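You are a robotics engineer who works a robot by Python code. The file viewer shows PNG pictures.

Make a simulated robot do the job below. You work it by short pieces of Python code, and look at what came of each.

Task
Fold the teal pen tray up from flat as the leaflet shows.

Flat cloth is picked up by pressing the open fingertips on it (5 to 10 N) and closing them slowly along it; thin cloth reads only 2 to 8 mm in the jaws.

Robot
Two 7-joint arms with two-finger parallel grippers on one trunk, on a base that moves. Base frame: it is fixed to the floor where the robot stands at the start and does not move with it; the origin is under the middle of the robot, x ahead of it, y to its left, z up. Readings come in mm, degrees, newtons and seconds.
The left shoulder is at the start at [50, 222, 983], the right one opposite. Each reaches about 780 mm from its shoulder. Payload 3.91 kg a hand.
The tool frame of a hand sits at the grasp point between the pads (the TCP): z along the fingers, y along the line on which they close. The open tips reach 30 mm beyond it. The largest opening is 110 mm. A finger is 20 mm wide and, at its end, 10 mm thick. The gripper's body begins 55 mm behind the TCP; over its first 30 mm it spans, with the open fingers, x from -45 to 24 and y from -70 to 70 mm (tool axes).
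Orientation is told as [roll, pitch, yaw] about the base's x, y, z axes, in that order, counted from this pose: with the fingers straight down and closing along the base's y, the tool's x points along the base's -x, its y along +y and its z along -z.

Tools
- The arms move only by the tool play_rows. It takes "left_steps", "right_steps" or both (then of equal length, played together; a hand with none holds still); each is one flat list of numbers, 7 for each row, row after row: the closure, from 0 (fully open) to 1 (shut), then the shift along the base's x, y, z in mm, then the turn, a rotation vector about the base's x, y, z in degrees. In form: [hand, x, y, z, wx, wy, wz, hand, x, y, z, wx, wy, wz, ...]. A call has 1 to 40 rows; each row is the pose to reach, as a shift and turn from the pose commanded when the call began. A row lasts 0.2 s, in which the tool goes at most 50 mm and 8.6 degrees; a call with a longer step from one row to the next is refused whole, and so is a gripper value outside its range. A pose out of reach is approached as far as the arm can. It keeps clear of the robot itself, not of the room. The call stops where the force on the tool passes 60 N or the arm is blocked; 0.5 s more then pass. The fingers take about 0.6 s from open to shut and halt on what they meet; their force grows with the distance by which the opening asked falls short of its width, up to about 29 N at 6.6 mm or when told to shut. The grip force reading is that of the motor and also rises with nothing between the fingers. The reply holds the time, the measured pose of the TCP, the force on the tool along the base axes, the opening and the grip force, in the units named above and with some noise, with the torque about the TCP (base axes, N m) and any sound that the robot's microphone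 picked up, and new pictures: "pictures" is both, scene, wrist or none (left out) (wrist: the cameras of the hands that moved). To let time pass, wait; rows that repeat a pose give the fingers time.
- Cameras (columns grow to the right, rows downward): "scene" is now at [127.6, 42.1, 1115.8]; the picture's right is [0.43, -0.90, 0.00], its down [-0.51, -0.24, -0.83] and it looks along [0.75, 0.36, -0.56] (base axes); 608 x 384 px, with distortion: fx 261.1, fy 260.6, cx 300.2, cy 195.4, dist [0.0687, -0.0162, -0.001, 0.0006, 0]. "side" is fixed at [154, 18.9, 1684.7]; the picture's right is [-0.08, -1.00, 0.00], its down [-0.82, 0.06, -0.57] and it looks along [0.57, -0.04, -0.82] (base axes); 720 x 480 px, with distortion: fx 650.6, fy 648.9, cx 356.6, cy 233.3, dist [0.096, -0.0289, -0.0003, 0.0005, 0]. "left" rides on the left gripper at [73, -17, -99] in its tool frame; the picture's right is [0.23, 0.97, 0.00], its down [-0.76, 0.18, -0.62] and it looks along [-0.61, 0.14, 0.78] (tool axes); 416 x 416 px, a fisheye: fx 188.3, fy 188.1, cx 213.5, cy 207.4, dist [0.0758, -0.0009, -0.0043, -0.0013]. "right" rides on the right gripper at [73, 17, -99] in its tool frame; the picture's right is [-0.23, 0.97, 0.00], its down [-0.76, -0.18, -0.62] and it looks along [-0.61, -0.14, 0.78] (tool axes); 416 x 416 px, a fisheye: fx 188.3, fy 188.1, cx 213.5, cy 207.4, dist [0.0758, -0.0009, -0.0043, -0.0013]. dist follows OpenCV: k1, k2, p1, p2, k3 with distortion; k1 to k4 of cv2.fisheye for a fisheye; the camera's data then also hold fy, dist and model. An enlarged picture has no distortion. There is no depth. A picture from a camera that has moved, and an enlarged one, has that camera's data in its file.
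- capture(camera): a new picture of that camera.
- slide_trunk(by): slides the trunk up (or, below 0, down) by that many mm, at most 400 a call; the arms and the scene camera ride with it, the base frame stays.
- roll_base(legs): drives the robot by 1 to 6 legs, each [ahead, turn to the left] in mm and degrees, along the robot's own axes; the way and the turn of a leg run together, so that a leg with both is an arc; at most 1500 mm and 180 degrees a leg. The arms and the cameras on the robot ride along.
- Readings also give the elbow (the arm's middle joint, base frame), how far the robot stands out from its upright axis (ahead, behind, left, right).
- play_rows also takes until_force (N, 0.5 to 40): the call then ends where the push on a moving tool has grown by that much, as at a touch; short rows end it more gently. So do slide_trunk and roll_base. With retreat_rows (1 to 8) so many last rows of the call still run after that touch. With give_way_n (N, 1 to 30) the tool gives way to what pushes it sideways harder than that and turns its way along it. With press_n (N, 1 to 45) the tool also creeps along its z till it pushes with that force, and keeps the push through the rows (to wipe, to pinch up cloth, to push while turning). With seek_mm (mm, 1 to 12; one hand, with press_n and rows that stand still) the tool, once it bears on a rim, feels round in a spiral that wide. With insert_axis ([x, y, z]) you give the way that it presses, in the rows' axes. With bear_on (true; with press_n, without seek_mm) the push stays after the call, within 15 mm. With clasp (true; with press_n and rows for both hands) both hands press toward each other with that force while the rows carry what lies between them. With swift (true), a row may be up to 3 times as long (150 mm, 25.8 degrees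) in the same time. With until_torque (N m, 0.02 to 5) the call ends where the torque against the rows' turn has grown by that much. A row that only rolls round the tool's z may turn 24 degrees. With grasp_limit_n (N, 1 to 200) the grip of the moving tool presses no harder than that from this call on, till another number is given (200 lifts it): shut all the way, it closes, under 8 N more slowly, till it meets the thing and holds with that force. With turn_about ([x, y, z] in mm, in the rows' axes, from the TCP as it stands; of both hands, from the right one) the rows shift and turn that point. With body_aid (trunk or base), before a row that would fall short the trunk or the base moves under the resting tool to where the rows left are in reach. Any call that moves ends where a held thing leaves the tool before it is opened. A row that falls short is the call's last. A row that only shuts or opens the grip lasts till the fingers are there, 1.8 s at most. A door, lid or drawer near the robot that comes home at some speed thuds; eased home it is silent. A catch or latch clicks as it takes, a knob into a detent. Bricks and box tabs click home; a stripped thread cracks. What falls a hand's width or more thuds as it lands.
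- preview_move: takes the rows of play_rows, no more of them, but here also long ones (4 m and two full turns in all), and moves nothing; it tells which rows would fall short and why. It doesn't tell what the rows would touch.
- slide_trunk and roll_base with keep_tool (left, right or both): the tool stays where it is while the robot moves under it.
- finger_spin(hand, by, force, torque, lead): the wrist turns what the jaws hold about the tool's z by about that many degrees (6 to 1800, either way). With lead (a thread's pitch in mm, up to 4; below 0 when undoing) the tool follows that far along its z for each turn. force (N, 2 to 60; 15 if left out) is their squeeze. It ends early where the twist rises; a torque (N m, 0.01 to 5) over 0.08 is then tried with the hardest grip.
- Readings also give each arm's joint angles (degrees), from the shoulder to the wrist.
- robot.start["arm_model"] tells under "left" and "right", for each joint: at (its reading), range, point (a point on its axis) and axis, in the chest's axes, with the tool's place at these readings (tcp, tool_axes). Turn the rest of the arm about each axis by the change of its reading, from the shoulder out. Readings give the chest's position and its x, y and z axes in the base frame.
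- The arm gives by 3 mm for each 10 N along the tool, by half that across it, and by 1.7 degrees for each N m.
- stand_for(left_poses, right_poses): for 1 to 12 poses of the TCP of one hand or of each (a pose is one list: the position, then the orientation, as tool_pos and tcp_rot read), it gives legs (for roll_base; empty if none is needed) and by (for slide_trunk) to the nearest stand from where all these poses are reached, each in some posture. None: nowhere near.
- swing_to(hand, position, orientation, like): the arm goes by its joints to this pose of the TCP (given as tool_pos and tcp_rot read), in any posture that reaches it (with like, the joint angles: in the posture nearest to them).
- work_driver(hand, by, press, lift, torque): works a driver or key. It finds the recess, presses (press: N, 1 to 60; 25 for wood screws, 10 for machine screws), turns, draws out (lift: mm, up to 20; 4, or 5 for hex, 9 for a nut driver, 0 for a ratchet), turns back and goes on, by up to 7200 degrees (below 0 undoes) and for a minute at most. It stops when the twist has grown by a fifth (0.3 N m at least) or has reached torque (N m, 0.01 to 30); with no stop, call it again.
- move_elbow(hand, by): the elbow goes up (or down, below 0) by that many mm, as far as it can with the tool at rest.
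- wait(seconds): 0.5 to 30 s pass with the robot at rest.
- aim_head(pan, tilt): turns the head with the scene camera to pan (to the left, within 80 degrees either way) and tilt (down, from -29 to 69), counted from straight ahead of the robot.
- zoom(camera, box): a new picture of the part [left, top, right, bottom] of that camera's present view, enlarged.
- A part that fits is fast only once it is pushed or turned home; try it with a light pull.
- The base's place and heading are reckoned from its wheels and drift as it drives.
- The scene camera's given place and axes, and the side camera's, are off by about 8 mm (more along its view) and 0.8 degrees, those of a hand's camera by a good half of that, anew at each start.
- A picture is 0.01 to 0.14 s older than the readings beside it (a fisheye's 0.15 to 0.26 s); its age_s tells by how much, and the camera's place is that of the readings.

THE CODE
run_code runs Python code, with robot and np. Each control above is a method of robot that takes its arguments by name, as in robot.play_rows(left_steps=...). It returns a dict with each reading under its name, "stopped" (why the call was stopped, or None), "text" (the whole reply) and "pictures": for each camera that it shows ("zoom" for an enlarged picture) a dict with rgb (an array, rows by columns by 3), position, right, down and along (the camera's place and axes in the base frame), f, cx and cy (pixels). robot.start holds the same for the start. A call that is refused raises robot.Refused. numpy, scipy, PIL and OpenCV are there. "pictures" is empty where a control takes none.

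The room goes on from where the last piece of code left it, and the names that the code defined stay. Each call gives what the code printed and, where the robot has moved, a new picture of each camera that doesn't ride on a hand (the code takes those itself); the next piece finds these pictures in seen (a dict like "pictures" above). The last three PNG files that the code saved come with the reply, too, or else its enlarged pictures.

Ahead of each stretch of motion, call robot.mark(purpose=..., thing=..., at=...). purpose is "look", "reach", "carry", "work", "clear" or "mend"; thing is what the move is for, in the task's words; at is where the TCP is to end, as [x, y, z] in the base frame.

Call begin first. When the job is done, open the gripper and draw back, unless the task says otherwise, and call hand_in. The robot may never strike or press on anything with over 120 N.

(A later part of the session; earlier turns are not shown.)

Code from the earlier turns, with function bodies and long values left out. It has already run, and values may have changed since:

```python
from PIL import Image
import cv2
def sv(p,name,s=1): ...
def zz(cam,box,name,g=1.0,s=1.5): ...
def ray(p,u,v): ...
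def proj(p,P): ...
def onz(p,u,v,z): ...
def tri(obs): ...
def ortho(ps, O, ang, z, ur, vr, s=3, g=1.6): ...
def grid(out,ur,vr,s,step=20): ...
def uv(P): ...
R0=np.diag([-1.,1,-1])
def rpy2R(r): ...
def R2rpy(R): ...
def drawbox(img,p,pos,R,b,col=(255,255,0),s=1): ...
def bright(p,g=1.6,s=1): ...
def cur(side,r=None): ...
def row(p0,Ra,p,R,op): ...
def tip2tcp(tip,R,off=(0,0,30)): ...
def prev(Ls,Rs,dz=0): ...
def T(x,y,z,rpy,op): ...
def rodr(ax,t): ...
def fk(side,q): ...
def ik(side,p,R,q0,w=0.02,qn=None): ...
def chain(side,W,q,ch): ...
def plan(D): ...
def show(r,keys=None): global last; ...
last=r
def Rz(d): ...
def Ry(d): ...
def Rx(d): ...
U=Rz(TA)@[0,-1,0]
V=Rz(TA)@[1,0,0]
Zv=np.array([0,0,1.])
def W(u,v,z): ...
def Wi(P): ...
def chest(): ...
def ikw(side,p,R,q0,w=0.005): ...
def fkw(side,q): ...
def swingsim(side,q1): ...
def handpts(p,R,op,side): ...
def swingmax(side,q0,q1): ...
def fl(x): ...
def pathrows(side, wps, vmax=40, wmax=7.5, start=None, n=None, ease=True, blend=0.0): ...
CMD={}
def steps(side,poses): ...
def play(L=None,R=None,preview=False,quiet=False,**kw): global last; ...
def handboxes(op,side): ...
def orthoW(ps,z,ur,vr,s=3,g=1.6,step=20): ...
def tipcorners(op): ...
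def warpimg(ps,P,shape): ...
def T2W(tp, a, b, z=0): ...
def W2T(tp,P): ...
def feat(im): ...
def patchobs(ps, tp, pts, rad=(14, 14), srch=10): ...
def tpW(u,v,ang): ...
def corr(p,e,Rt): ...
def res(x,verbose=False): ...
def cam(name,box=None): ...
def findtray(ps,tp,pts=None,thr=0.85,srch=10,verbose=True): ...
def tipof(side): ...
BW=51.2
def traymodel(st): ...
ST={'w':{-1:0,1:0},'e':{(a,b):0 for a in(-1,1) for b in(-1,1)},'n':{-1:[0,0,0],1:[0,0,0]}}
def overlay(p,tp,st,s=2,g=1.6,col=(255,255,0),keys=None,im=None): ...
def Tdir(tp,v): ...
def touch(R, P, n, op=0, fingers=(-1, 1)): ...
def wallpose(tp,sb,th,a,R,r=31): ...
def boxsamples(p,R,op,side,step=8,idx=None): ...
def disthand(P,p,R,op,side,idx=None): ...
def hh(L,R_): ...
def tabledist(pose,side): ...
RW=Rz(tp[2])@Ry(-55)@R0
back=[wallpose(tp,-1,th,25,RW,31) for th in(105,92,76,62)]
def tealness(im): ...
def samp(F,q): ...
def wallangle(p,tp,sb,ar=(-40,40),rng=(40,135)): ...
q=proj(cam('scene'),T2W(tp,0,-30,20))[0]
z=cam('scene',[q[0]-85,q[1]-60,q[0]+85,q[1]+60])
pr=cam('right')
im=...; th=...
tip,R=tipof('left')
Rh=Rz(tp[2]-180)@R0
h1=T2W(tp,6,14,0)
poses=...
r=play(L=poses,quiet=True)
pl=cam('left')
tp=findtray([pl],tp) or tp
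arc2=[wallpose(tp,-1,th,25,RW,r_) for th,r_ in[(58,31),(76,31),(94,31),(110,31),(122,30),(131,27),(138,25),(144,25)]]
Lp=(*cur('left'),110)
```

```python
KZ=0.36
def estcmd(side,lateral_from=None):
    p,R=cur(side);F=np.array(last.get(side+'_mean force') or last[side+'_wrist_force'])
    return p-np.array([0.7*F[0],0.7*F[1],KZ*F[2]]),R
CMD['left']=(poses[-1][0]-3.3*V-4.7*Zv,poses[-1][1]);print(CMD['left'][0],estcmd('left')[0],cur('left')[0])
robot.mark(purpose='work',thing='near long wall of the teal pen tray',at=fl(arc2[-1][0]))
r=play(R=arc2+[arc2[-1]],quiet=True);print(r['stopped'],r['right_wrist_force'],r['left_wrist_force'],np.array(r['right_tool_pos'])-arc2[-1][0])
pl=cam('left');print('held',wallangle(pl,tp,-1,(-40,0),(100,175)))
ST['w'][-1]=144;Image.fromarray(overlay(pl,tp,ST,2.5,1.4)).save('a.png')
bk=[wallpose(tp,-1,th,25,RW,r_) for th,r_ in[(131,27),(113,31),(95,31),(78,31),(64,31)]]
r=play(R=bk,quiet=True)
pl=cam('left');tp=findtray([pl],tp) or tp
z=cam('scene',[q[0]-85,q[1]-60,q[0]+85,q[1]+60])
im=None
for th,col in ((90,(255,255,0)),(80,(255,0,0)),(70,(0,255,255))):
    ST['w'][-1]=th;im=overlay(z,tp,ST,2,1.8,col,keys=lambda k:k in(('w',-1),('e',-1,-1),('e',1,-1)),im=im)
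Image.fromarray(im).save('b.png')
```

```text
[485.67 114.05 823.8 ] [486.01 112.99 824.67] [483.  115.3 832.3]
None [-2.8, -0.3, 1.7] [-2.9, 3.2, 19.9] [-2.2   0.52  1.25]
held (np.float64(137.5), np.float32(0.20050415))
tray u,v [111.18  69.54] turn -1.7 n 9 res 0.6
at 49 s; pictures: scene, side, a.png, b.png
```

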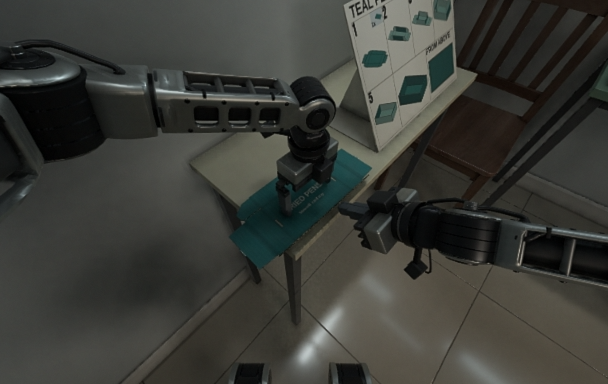

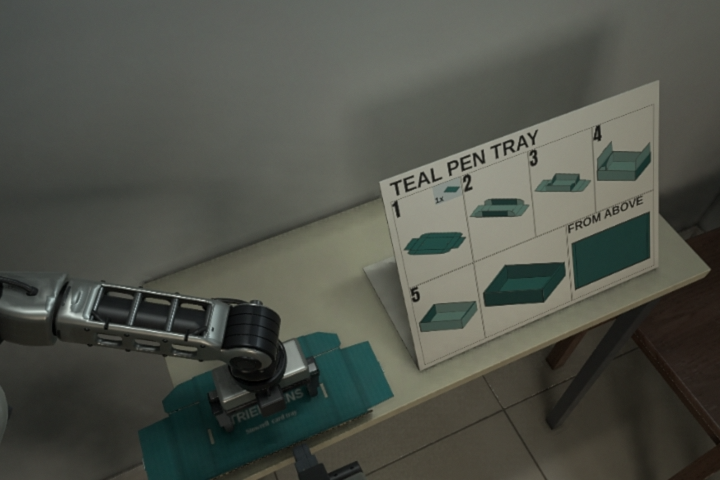

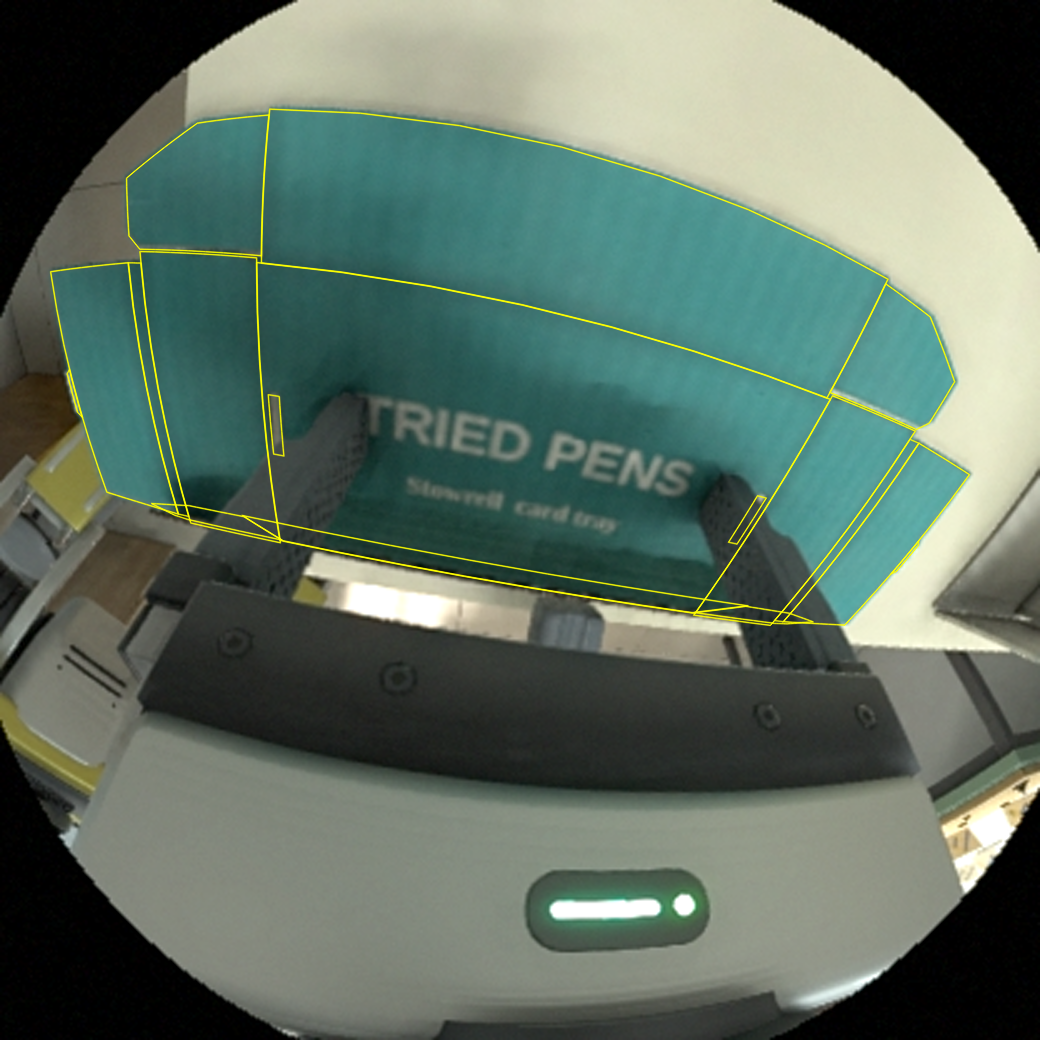

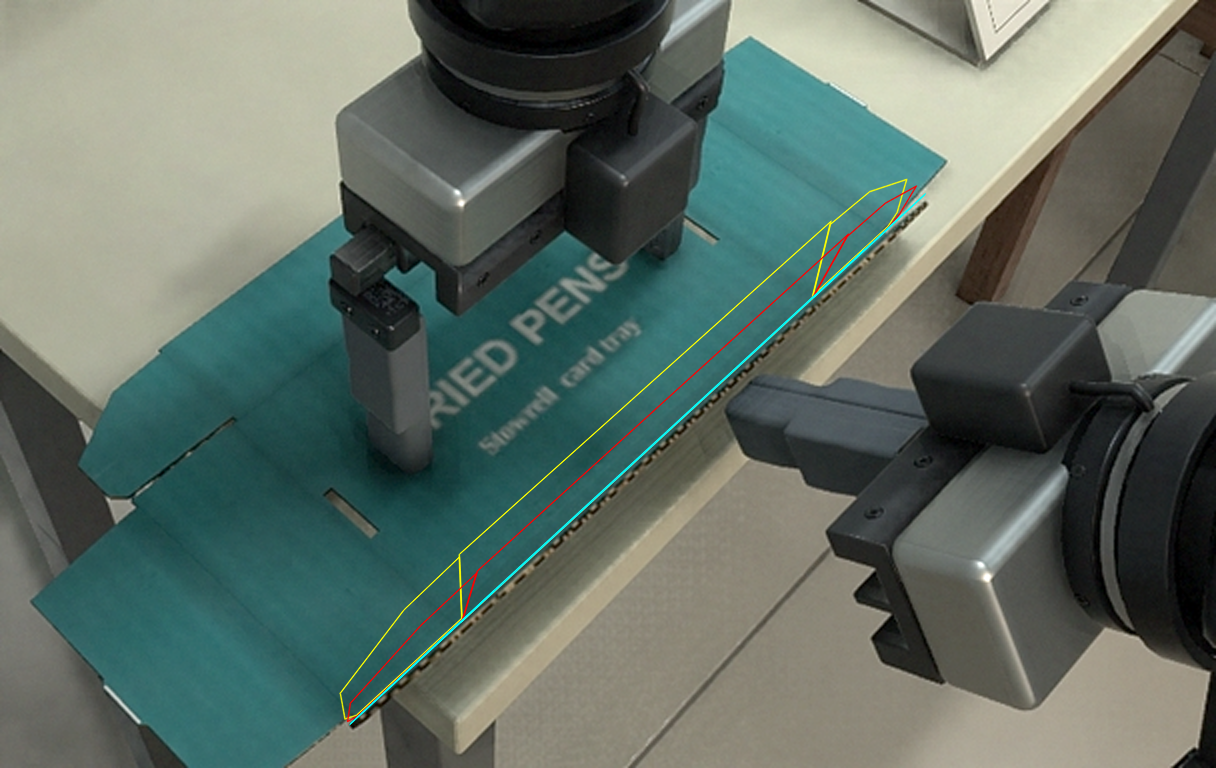

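```python
def fingerangle(side,sb):
    p,R=cur(side);cs=W2T(tp,np.array([[x,y,30] for x in(-10,10) for y in(-10,10)])@R.T+p)
    rr=np.hypot(cs[:,1]-sb*BW,cs[:,2]+.7);return np.max(np.degrees(np.arctan2(cs[:,2]+.7,sb*cs[:,1]-BW)+0.8/rr))
print(fingerangle('right',-1))
sc_=cam('scene');q2=proj(sc_,T2W(tp,25,-66,33))[0]
z=cam('scene',[q2[0]-30,q2[1]-20,q2[0]+30,q2[1]+20]);im=None
for th,col in ((70,(255,255,0)),(65,(255,0,0)),(60,(0,255,255))):
    ST['w'][-1]=th;im=overlay(z,tp,ST,2,1.8,col,keys=lambda k:k in(('w',-1),),im=im)
Image.fromarray(im).save('b.png')
pr=cam('right');q2=proj(pr,T2W(tp,25,-62,25))[0];z=cam('right',[q2[0]-45,q2[1]-45,q2[0]+45,q2[1]+45])
Image.fromarray(bright(z,2.5,2)).save('a.png')
print(last['right_wrist_force'])
```

```text
61.720594733478805
[0.0, 0.1, 0.3]
at 49 s; pictures: b.png, a.png
```

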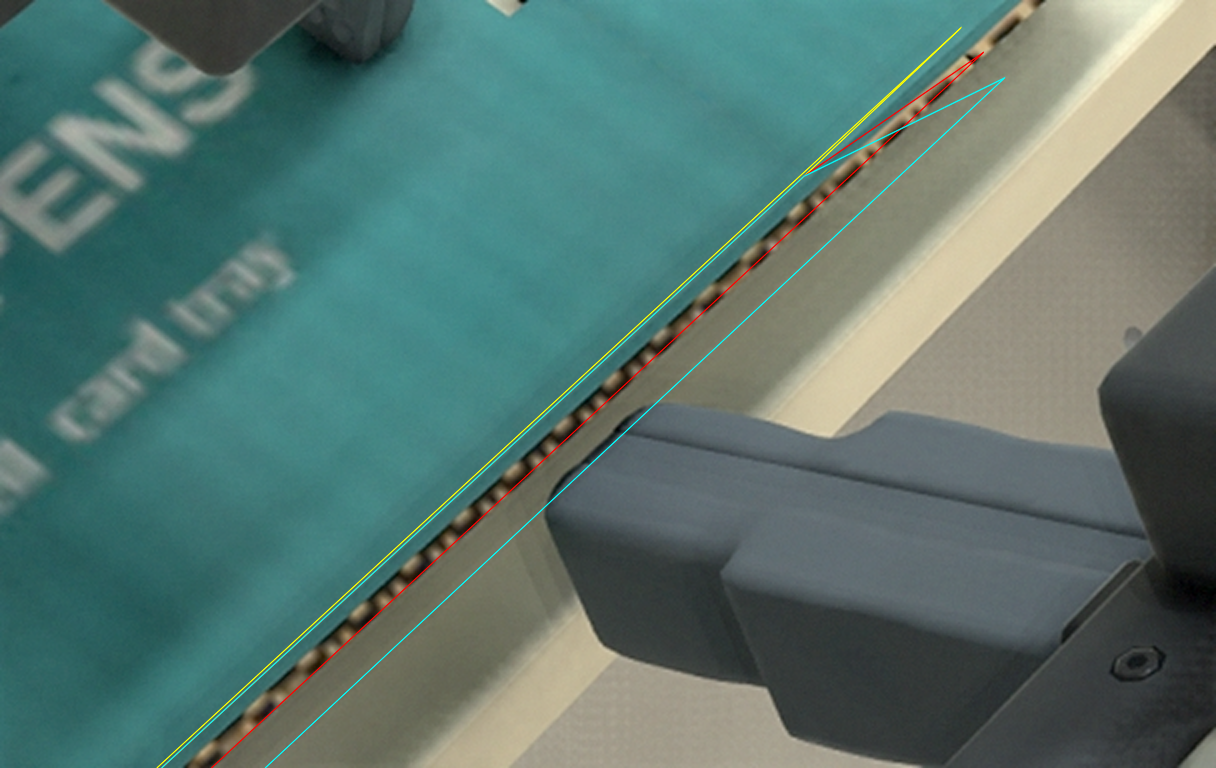

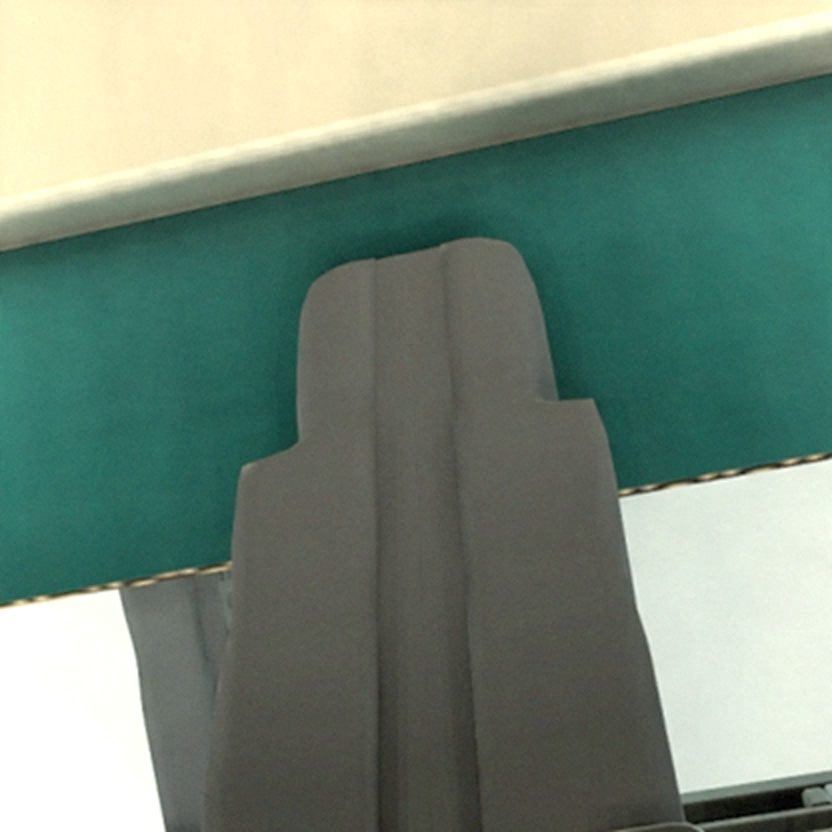

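```python
arc3=[wallpose(tp,-1,th,25,RW,r_) for th,r_ in[(80,31),(98,31),(114,31),(128,28),(140,26),(152,26),(162,26),(171,26),(178,26),(184,26)]]
Lp=(*cur('left'),110)
print([round(hh(Lp,w)) for w in arc3]);print([round(tabledist(w,'right')) for w in arc3])
play(R=arc3,preview=True)
robot.mark(purpose='work',thing='near long wall of the teal pen tray',at=fl(arc3[-1][0]))
r=play(R=arc3,until_force=9)
print(fingerangle('right',-1))
HP=[cam('left'),cam('scene',[q[0]-85,q[1]-60,q[0]+85,q[1]+60])]
Image.fromarray(bright(HP[1],1.8,2)).save('a.png')
```

```text
[56, 49, 42, 33, 29, 27, 25, 24, 23, 23]
[15, 15, 14, 19, 18, 14, 10, 6, 3, 0]
preview 10 every row is in reach
time: 52.0
left_tool_pos: [487.4, 114.2, 831.1]
left_tcp_rot: [0.0, -0.3, -161.7]
left_wrist_force: [0.9, -0.1, 2.7]
left_wrist_torque: [0.06, -0.07, 0.02]
left_opening: 109.8
left_gripper_force: 0.1
left_joint angles: [79.3, 7.8, -100.4, 76.5, 82.4, -76.0, -63.4]
right_tool_pos: [438.3, 78.0, 843.0]
right_tcp_rot: [-0.1, -55.0, 18.2]
right_wrist_force: [-1.9, -0.8, 2.3]
right_wrist_torque: [0.0, -0.02, -0.02]
right_opening: 0.0
right_gripper_force: 22.4
right_joint angles: [48.3, 50.1, -84.1, 117.9, 16.2, -32.9, 47.3]
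right joints allow a turn about the tool's z of: [210.0, -300.0]
robot x, y, heading: [95.2, 337.2, -27.8]
chest position: [91.8, 335.5, 1151.6]
stopped in row 7 (right hand): the force on the tool changed by as much as was asked; the commanded pose now lies on the row's line, as far along as the tool got
142.82203565556156
at 52 s; pictures: scene, side, a.png
```

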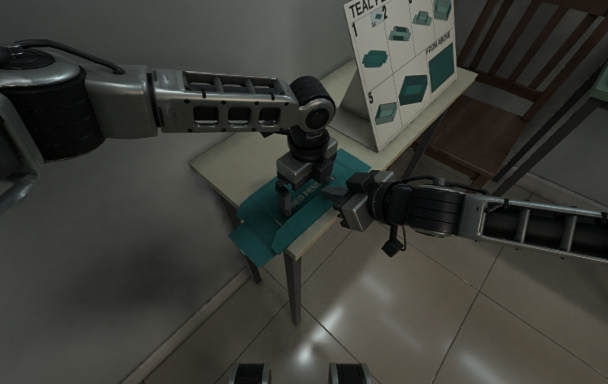

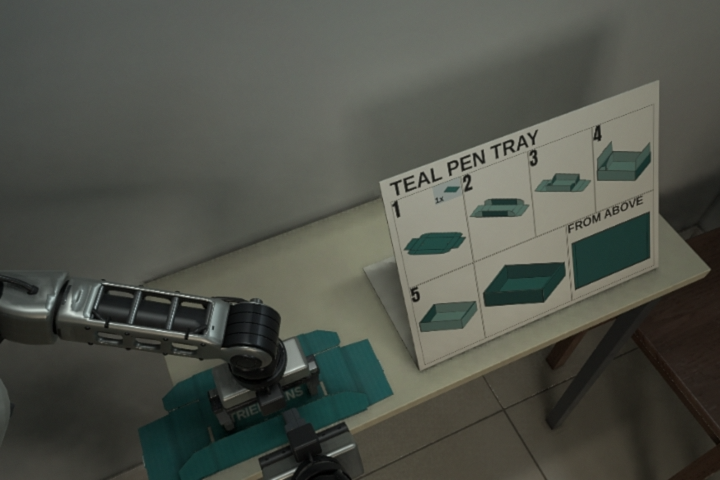

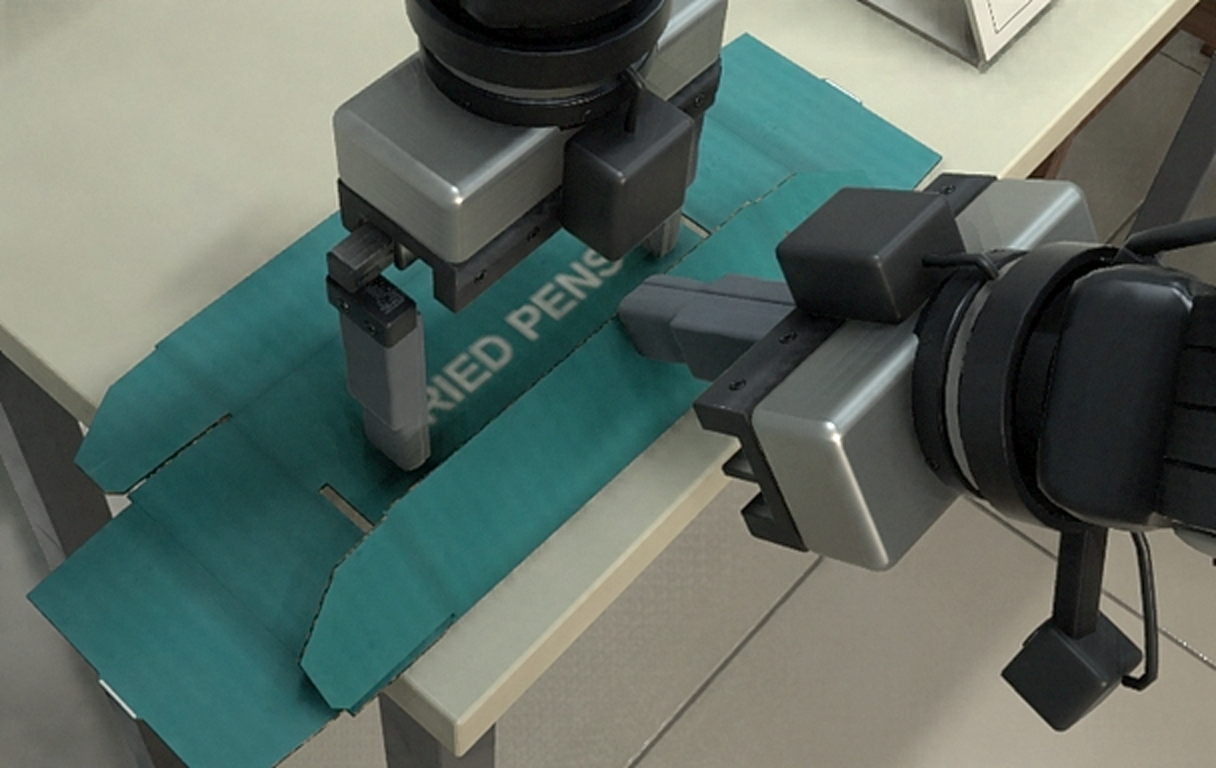

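```python
tp=findtray([HP[0]],tp) or tp
print(fingerangle('right',-1))
im=None
for th,col in ((135,(255,255,0)),(145,(255,0,0)),(155,(0,255,255))):
    ST['w'][-1]=th;im=overlay(HP[0],tp,ST,3,1.8,col,keys=lambda k:k in(('w',-1),('e',-1,-1),('e',1,-1)),im=im)
Image.fromarray(im[400:900]).save('b.png')
im=None
for th,col in ((135,(255,255,0)),(145,(255,0,0)),(155,(0,255,255))):
    ST['w'][-1]=th;im=overlay(HP[1],tp,ST,2,1.8,col,keys=lambda k:k in(('w',-1),('e',-1,-1),('e',1,-1),'floor'),im=im)
Image.fromarray(im).save('a.png')
```

```text
tray u,v [112.33  71.57] turn -1.8 n 9 res 0.6
139.99411470244056
at 52 s; pictures: b.png, a.png
```

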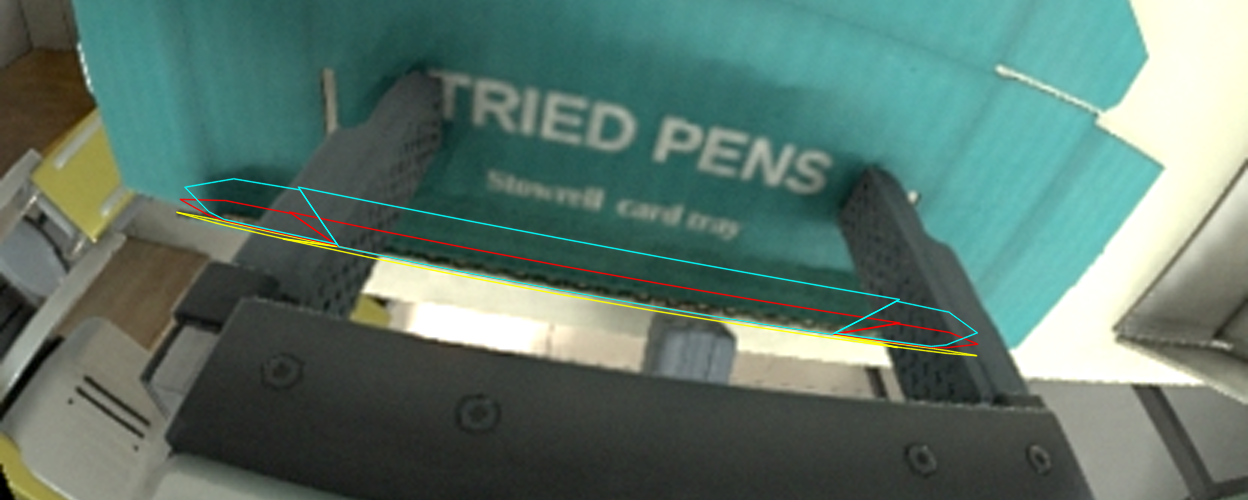

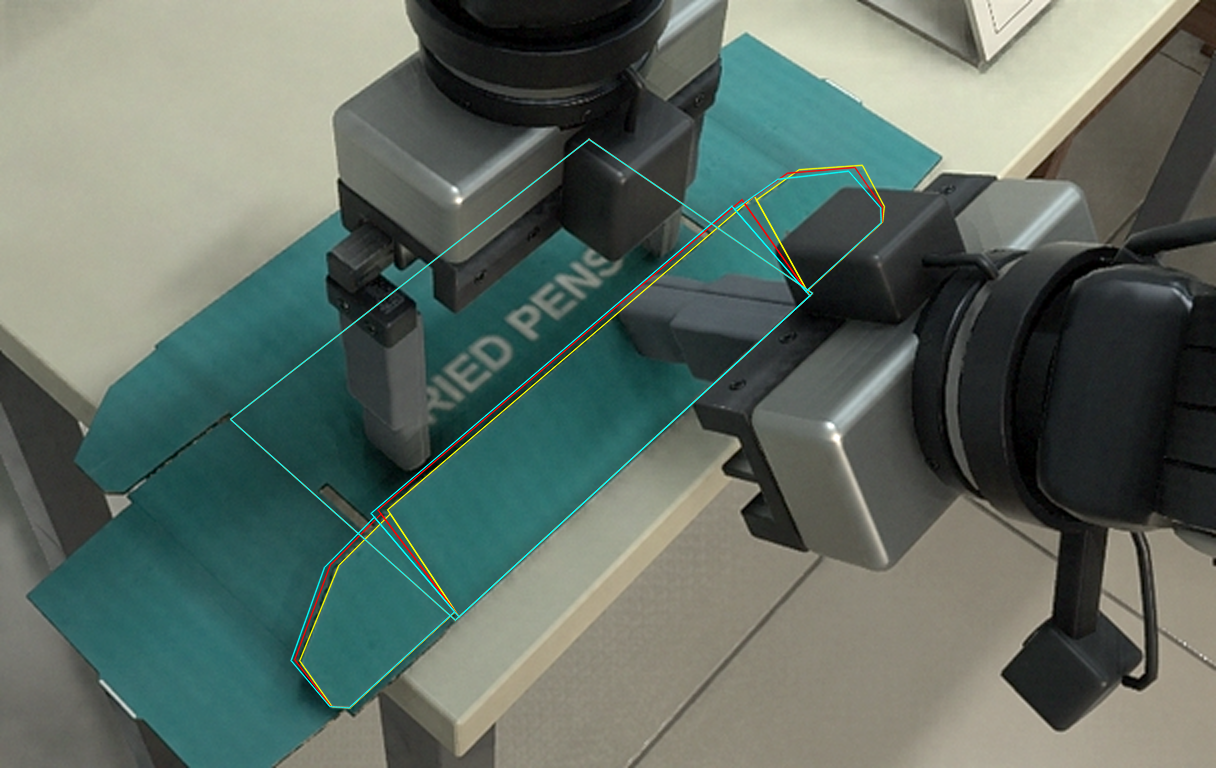

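```python
r=robot.wait(seconds=5);last=r;print(r['time'],r.get('right_mean force'),r['right_wrist_force'],r.get('left_mean force'))
bk=[wallpose(tp,-1,th,25,RW,r_) for th,r_ in[(128,28),(112,31),(95,31),(78,31),(62,31)]]
r=play(R=bk,quiet=True);print(r['time'])
pl=cam('left');tp=findtray([pl],tp) or tp;print(fingerangle('right',-1))
sc_=cam('scene');q2=proj(sc_,T2W(tp,0,-60,33))[0]
z=cam('scene',[q2[0]-45,q2[1]-30,q2[0]+45,q2[1]+30]);im=None
for th,col in ((90,(255,255,0)),(80,(255,0,0)),(70,(0,255,255))):
    ST['w'][-1]=th;im=overlay(z,tp,ST,2,1.8,col,keys=lambda k:k in(('w',-1),),im=im)
Image.fromarray(im).save('b.png')
```

```text
57.0 [-2.79, -0.96, 2.35] [-3.2, -0.7, 2.6] [1.86, 0.31, 2.9]
58.9
tray u,v [112.51  71.66] turn -1.7 n 9 res 0.5
63.22255932237214
at 59 s; pictures: scene, side, b.png
```

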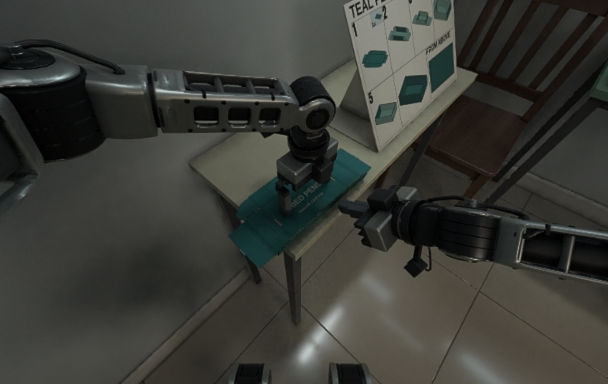

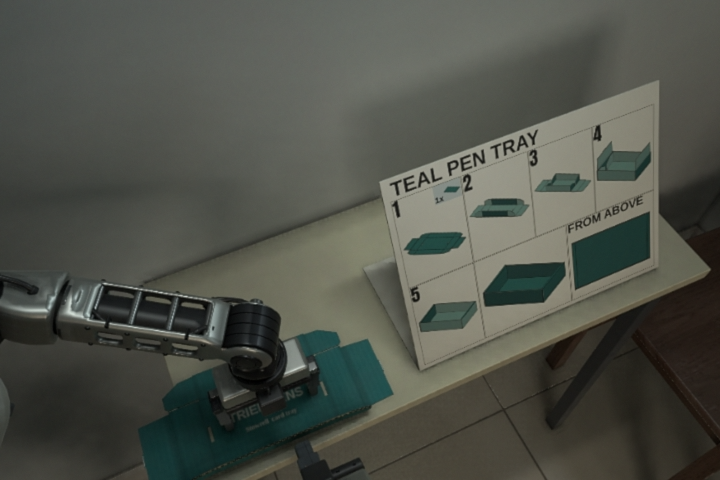

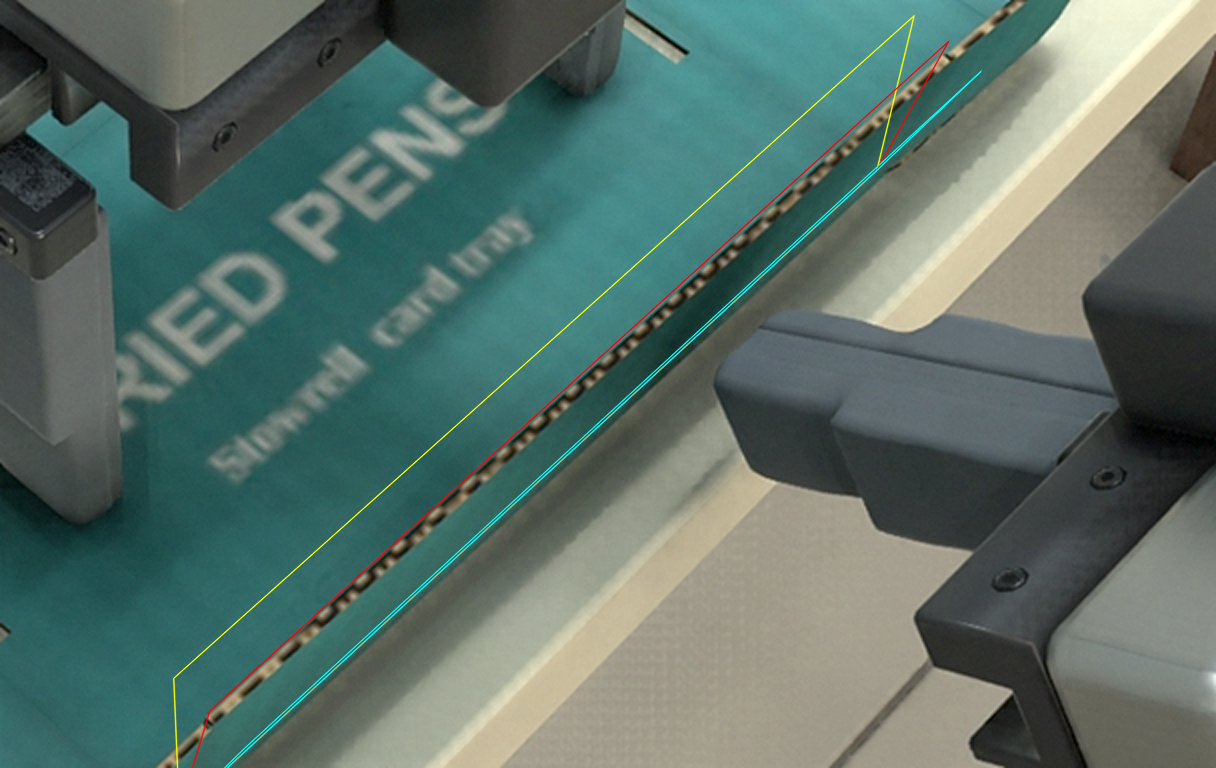

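```python
pL,RL=cur('left');CMD['left']=(pL-np.array([0,0,0.8]),RL)
arc4=[wallpose(tp,-1,th,25,RW,r_) for th,r_ in[(80,31),(98,31),(114,31),(128,28),(139,26),(148,26)]]
r=play(L=[(pL-np.array([0,0,4.0]),RL,110)],R=arc4,quiet=True);print(r['time'],r['stopped'],r['left_wrist_force'],r['right_wrist_force'],fingerangle('right',-1))
for i in range(3):
    r=robot.wait(seconds=3);last=r;print(r['time'],r.get('right_mean force'),r.get('left_mean force'))
bk=[wallpose(tp,-1,th,25,RW,r_) for th,r_ in[(128,28),(112,31),(95,31),(76,31)]]
r=play(R=bk,quiet=True);print(r['time'])
pl=cam('left');tp=findtray([pl],tp) or tp;print(fingerangle('right',-1))
sc_=cam('scene');q2=proj(sc_,T2W(tp,0,-60,33))[0]
z=cam('scene',[q2[0]-45,q2[1]-30,q2[0]+45,q2[1]+30]);im=None
for th,col in ((90,(255,255,0)),(80,(255,0,0)),(100,(0,255,255))):
    ST['w'][-1]=th;im=overlay(z,tp,ST,2,1.8,col,keys=lambda k:k in(('w',-1),),im=im)
Image.fromarray(im).save('b.png')
```

```text
60.4 None [1.7, 1.4, 7.9] [-4.2, -3.1, 2.9] 140.51875154063106
63.7 [-3.85, -1.67, 2.58] [0.99, 1.16, 8.52]
66.7 [-3.91, -1.95, 2.31] [1.0, 1.13, 8.51]
69.7 [-3.76, -1.76, 2.38] [1.12, 1.23, 8.46]
70.9
tray u,v [112.55  72.02] turn -1.6 n 9 res 0.4
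76.25448081160525
at 71 s; pictures: scene, side, b.png
```

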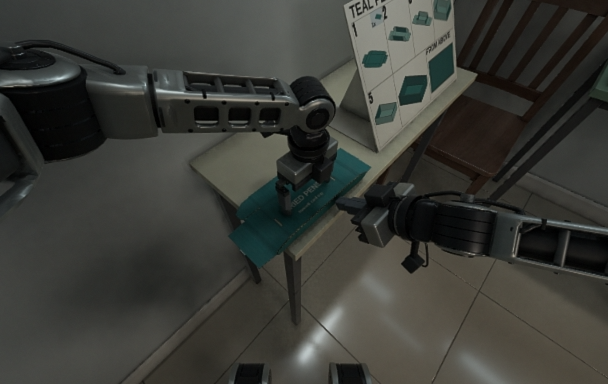

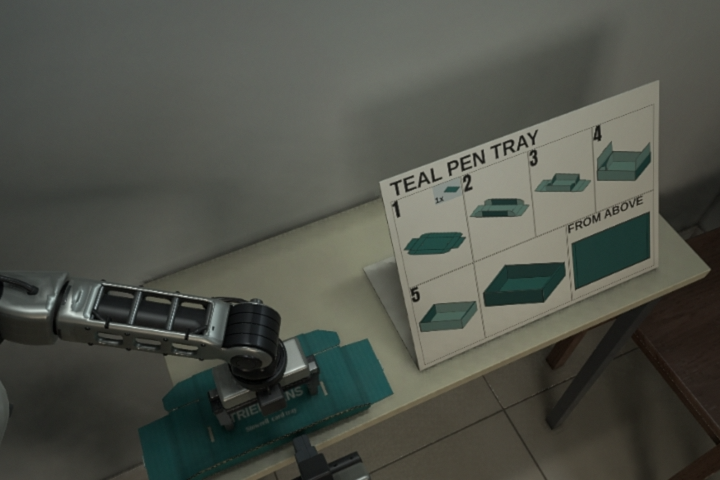

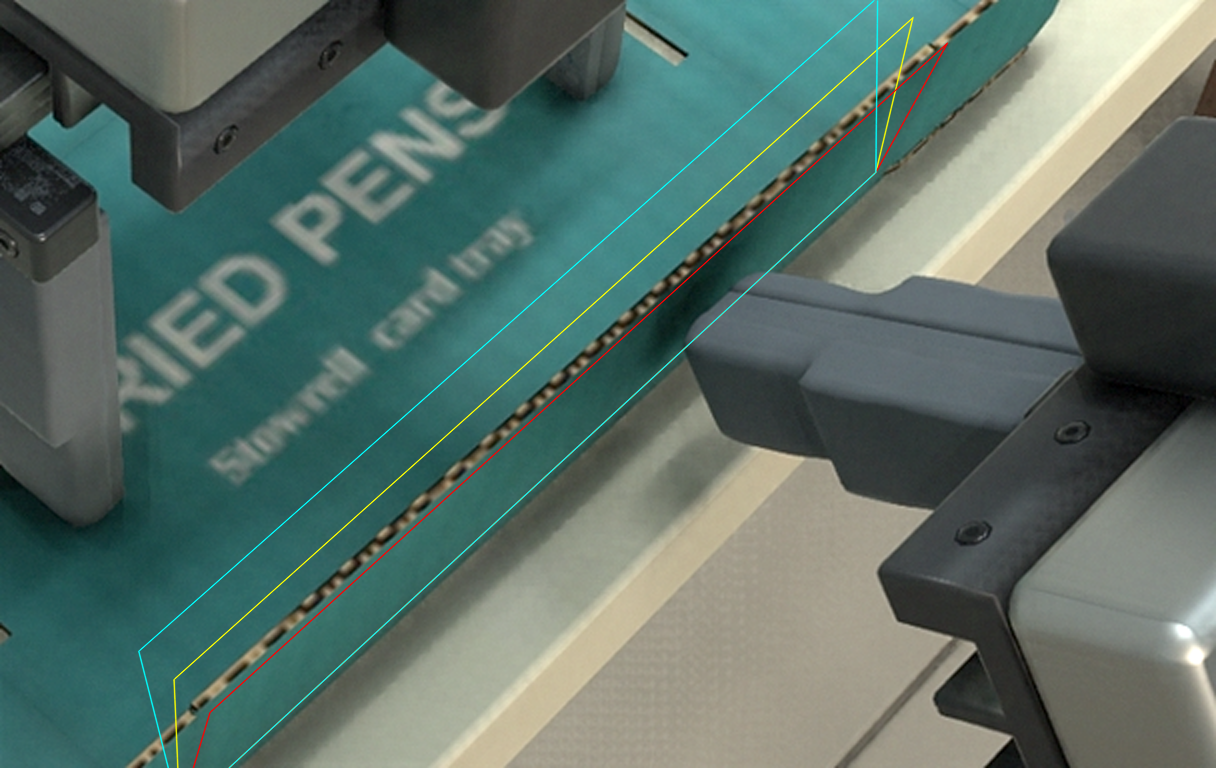

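```python
ST['w'][-1]=84.5
def TP(tp,a,b,z,R,op): return (tip2tcp(T2W(tp,a,b,z),R),R,op)
RPn=Rz(tp[2]+90)@R0
L0=CMD['left'];tipL=W2T(tp,L0[0]+L0[1]@[0,0,30]);print(tipL)
Lw=[TP(tp,5,3,30,Rz(-8)@L0[1],80),TP(tp,3,-10,54,Rz(-35)@L0[1],40),TP(tp,0,-48,54,Rz(-84)@L0[1],30),TP(tp,0,-53,44,RPn,30),TP(tp,0,-52.5,9,RPn,30)]
La=pathrows('left',Lw,vmax=20,wmax=8,start=(*L0,110))
Rwait=(tip2tcp(W(85,-100,32),RW),RW,0)
Ra_=pathrows('right',[(CMD['right'][0]-30*V+4*Zv,RW,0),Rwait],vmax=22,start=(*CMD['right'],0))
n=len(La);Ra2=Ra_+[Ra_[-1]]*(n-len(Ra_))
print([round(hh(l,r_)) for l,r_ in zip(La,Ra2)])
def traysamples(tp,st,step=4,keys=None):
    out=[]
    for k,P in traymodel(st).items():
        if k[0]=='slot' or (keys and not keys(k)): continue
        c=P.mean(0);E=np.concatenate([np.linspace(P[i],P[(i+1)%len(P)],max(2,int(np.linalg.norm(P[i]-P[(i+1)%len(P)])/step)+1)) for i in range(len(P))])
        out+=[c+(E-c)*f for f in(1,.8,.6,.4,.2)]
    Q=np.concatenate(out);return T2W(tp,Q[:,0],Q[:,1],Q[:,2])
TSm=traysamples(tp,ST,keys=lambda k:k!='floor')
print([round(disthand(TSm,*l,'left')) for l in La])
tpQ=tpW(66,66,135)
def turnpath(tp0,tp1,n,ab=(0,-52.5,9.5),mid=(6,6)):
    out=[];w=np.ones(n);w[0]=w[-1]=.5;S=np.cumsum(w)/w.sum()
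    for s in S:
        t=np.array(tp0)+s*(np.array(tp1)-np.array(tp0));t[:2]+=(4*s*(1-s)*(mid[0]*U+mid[1]*V))[:2]
        out.append(TP(t,*ab,Rz(t[2]+90)@R0,0))
    return out
Lt=turnpath(tp,tpQ,19)
print([round(hh(l,Rwait)) for l in Lt])
tq=(tpQ[0],tpQ[1],tpQ[2]-180)
RHq=Rz(tq[2]-90)@R0
Lh=[TP(tq,0,52,54,RHq,30),TP(tq,-10,15,0,RHq,0)]
RW2=Rz(tq[2]+42)@Ry(-55)@R0
arcq=[wallpose(tq,-1,th,55,RW2,r_) for th,r_ in[(-35,38),(0,31),(45,31),(90,31),(120,29),(146,26)]]
print([round(hh(Lh[1],w)) for w in arcq],[round(tabledist(w,'right')) for w in arcq])
Lall=La[::2]+[La[-1]]+Lt[::2]+Lh
play(L=Lall+[Lh[1]]*len(arcq),R=[Rwait]*len(Lall)+arcq,preview=True)
```

```text
[ 4.24  3.89 -4.5 ]
[65, 79, 89, 100, 112, 125, 126, 118, 111, 105, 100, 95, 89, 85, 82]
[21, 37, 34, 28, 24, 22, 17, 14, 14, 14, 14, 15, 13, 13, 12]
[82, 82, 86, 92, 100, 106, 110, 116, 122, 129, 133, 137, 140, 144, 149, 152, 152, 152, 152]
[105, 103, 82, 65, 51, 48] [29, 30, 32, 25, 22, 16]
preview 27 every row is in reach
at 71 s; pictures: scene, side
```

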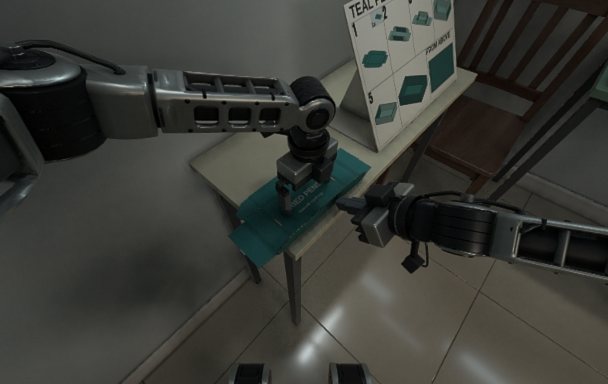

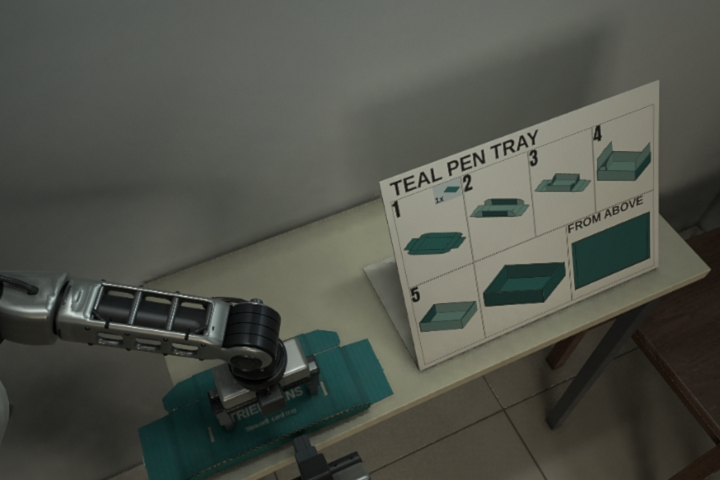

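```python
robot.mark(purpose='reach',thing='standing long wall of the teal pen tray',at=fl(La[-1][0]))
r=play(L=La,R=Ra_)
pl=cam('left');tp=findtray([pl],tp) or tp;print(W2T(tp,tipof('left')[0]))
Image.fromarray(overlay(pl,tp,ST,2.5,1.4)).save('a.png')
```

```text
time: 74.3
left_tool_pos: [431.3, 99.4, 840.3]
left_tcp_rot: [0.1, 0.0, 108.0]
left_wrist_force: [0.3, 0.8, -0.4]
left_wrist_torque: [-0.02, 0.02, 0.0]
left_opening: 30.3
left_gripper_force: 0.2
left_joint angles: [81.0, 3.4, -102.3, 82.0, 82.7, -76.0, -143.8]
right_tool_pos: [285.4, 78.4, 849.0]
right_tcp_rot: [0.0, -54.9, 18.1]
right_wrist_force: [0.5, 0.1, -0.1]
right_wrist_torque: [0.0, 0.02, -0.01]
right_opening: 0.0
right_gripper_force: 22.5
right_joint angles: [22.5, 74.2, -77.4, 140.0, -12.6, -29.3, 61.7]
left joints allow a turn about the tool's z of: [20.0, -320.0]
right joints allow a turn about the tool's z of: [220.0, -270.0]
robot x, y, heading: [95.2, 337.2, -27.8]
chest position: [93.0, 337.1, 1153.3]
tray u,v [112.38  70.4 ] turn -2.0 n 6 res 1.5
[  1.67 -50.87   8.3 ]
at 74 s; pictures: scene, side, a.png
```

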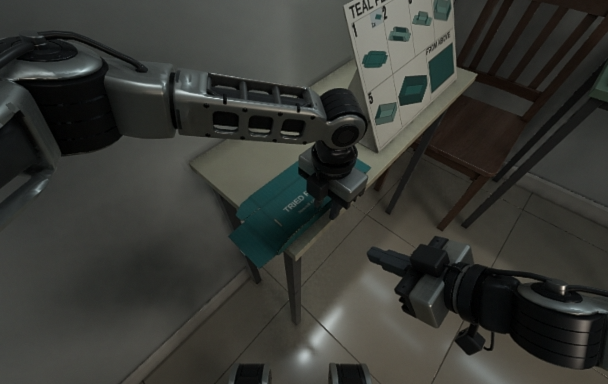

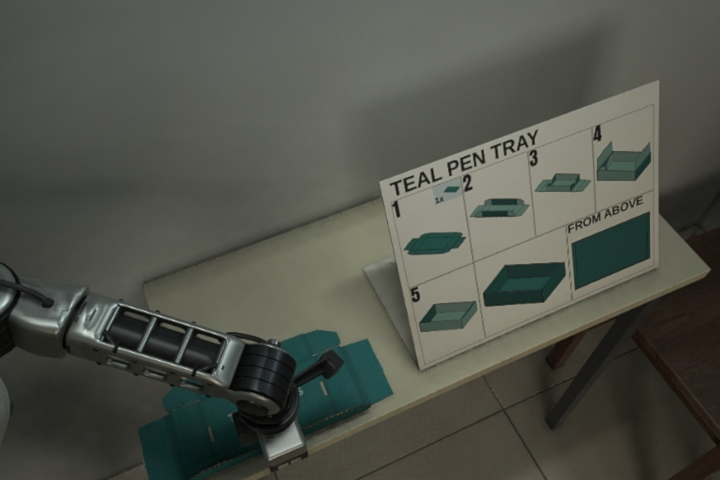

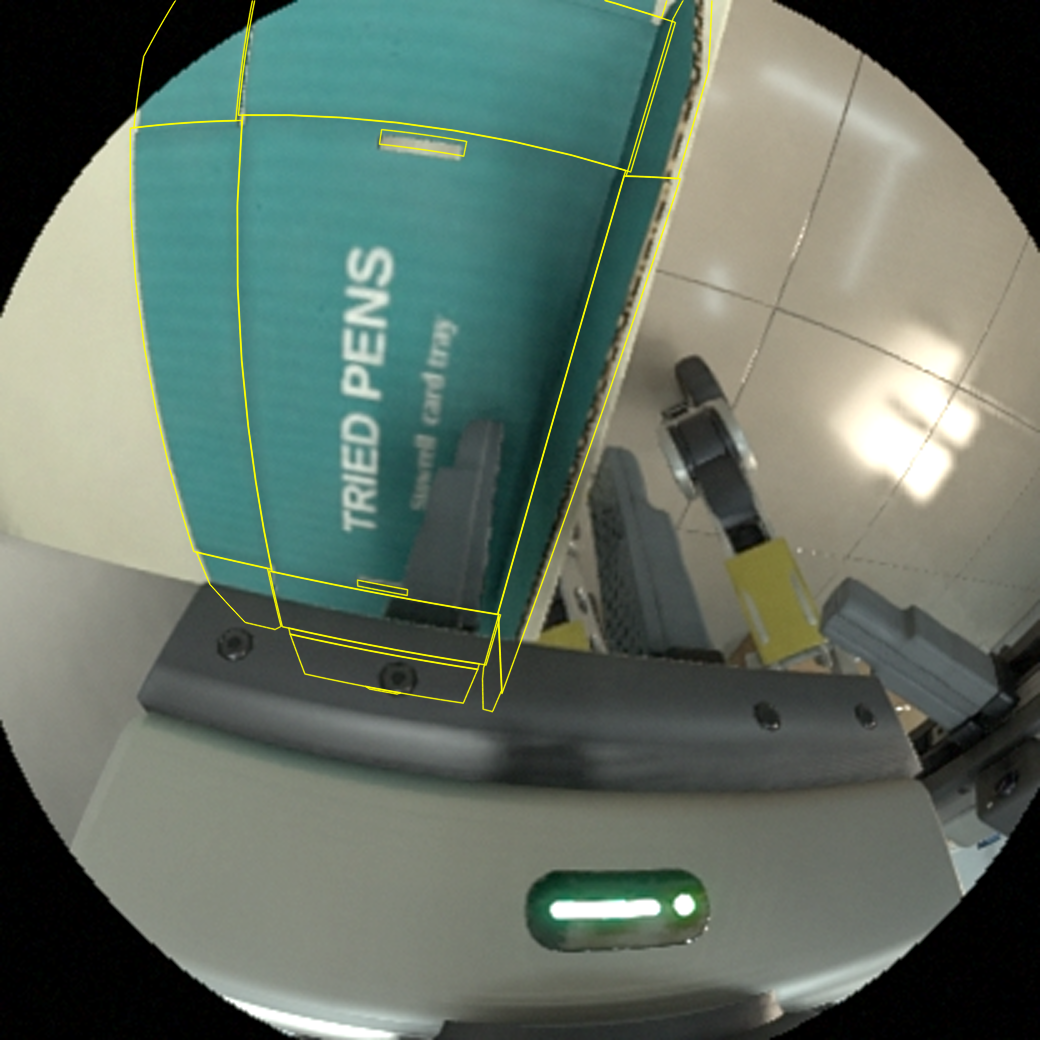

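```python
c=CMD['left']
robot.mark(purpose='carry',thing='teal pen tray',at=fl(Lt[-1][0]))
r=play(L=[(c[0],c[1],0)],grasp_limit_n=15,quiet=True);print(r['left_opening'],r['left_gripper_force'],r['left_wrist_force'],r['stopped'])
r=play(L=Lt)
pl=cam('left');sc_=cam('scene');q2=proj(sc_,T2W(tq,0,0,10))[0];z=cam('scene',[q2[0]-110,q2[1]-70,q2[0]+110,q2[1]+70])
tpt=findtray([pl],tpQ);tps=findtray([z],tpQ)
def work(t): return (t[0],t[1],t[2]-180)
tq=work(tpt or tps or tpQ)
ST['w']={-1:0,1:90}
Image.fromarray(overlay(z,tq,ST,2,1.8)).save('b.png')
```

```text
1.7 13.3 [-0.8, 0.0, -0.1] None
time: 79.8
left_tool_pos: [508.2, 136.0, 841.9]
left_tcp_rot: [-0.1, 0.0, -115.2]
left_wrist_force: [-0.3, -0.7, 0.3]
left_wrist_torque: [0.01, 0.01, -0.02]
left_opening: 1.7
left_gripper_force: 13.9
left_joint angles: [78.1, 13.0, -96.5, 79.5, 80.2, -79.0, -19.3]
right_tool_pos: [285.4, 78.3, 848.9]
right_tcp_rot: [0.0, -54.9, 18.1]
right_wrist_force: [0.7, -0.4, 0.4]
right_wrist_torque: [0.05, 0.01, 0.01]
right_opening: 0.0
right_gripper_force: 23.0
right_joint angles: [22.5, 74.2, -77.3, 140.0, -12.6, -29.3, 61.7]
left joints allow a turn about the tool's z of: [150.0, -190.0]
robot x, y, heading: [95.2, 337.2, -27.8]
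chest position: [93.0, 337.1, 1153.3]
tray u,v [69.24 67.01] turn 135.0 n 7 res 0.4
tray u,v [69.48 66.73] turn 134.6 n 12 res 3.9
at 80 s; pictures: scene, side, b.png
```

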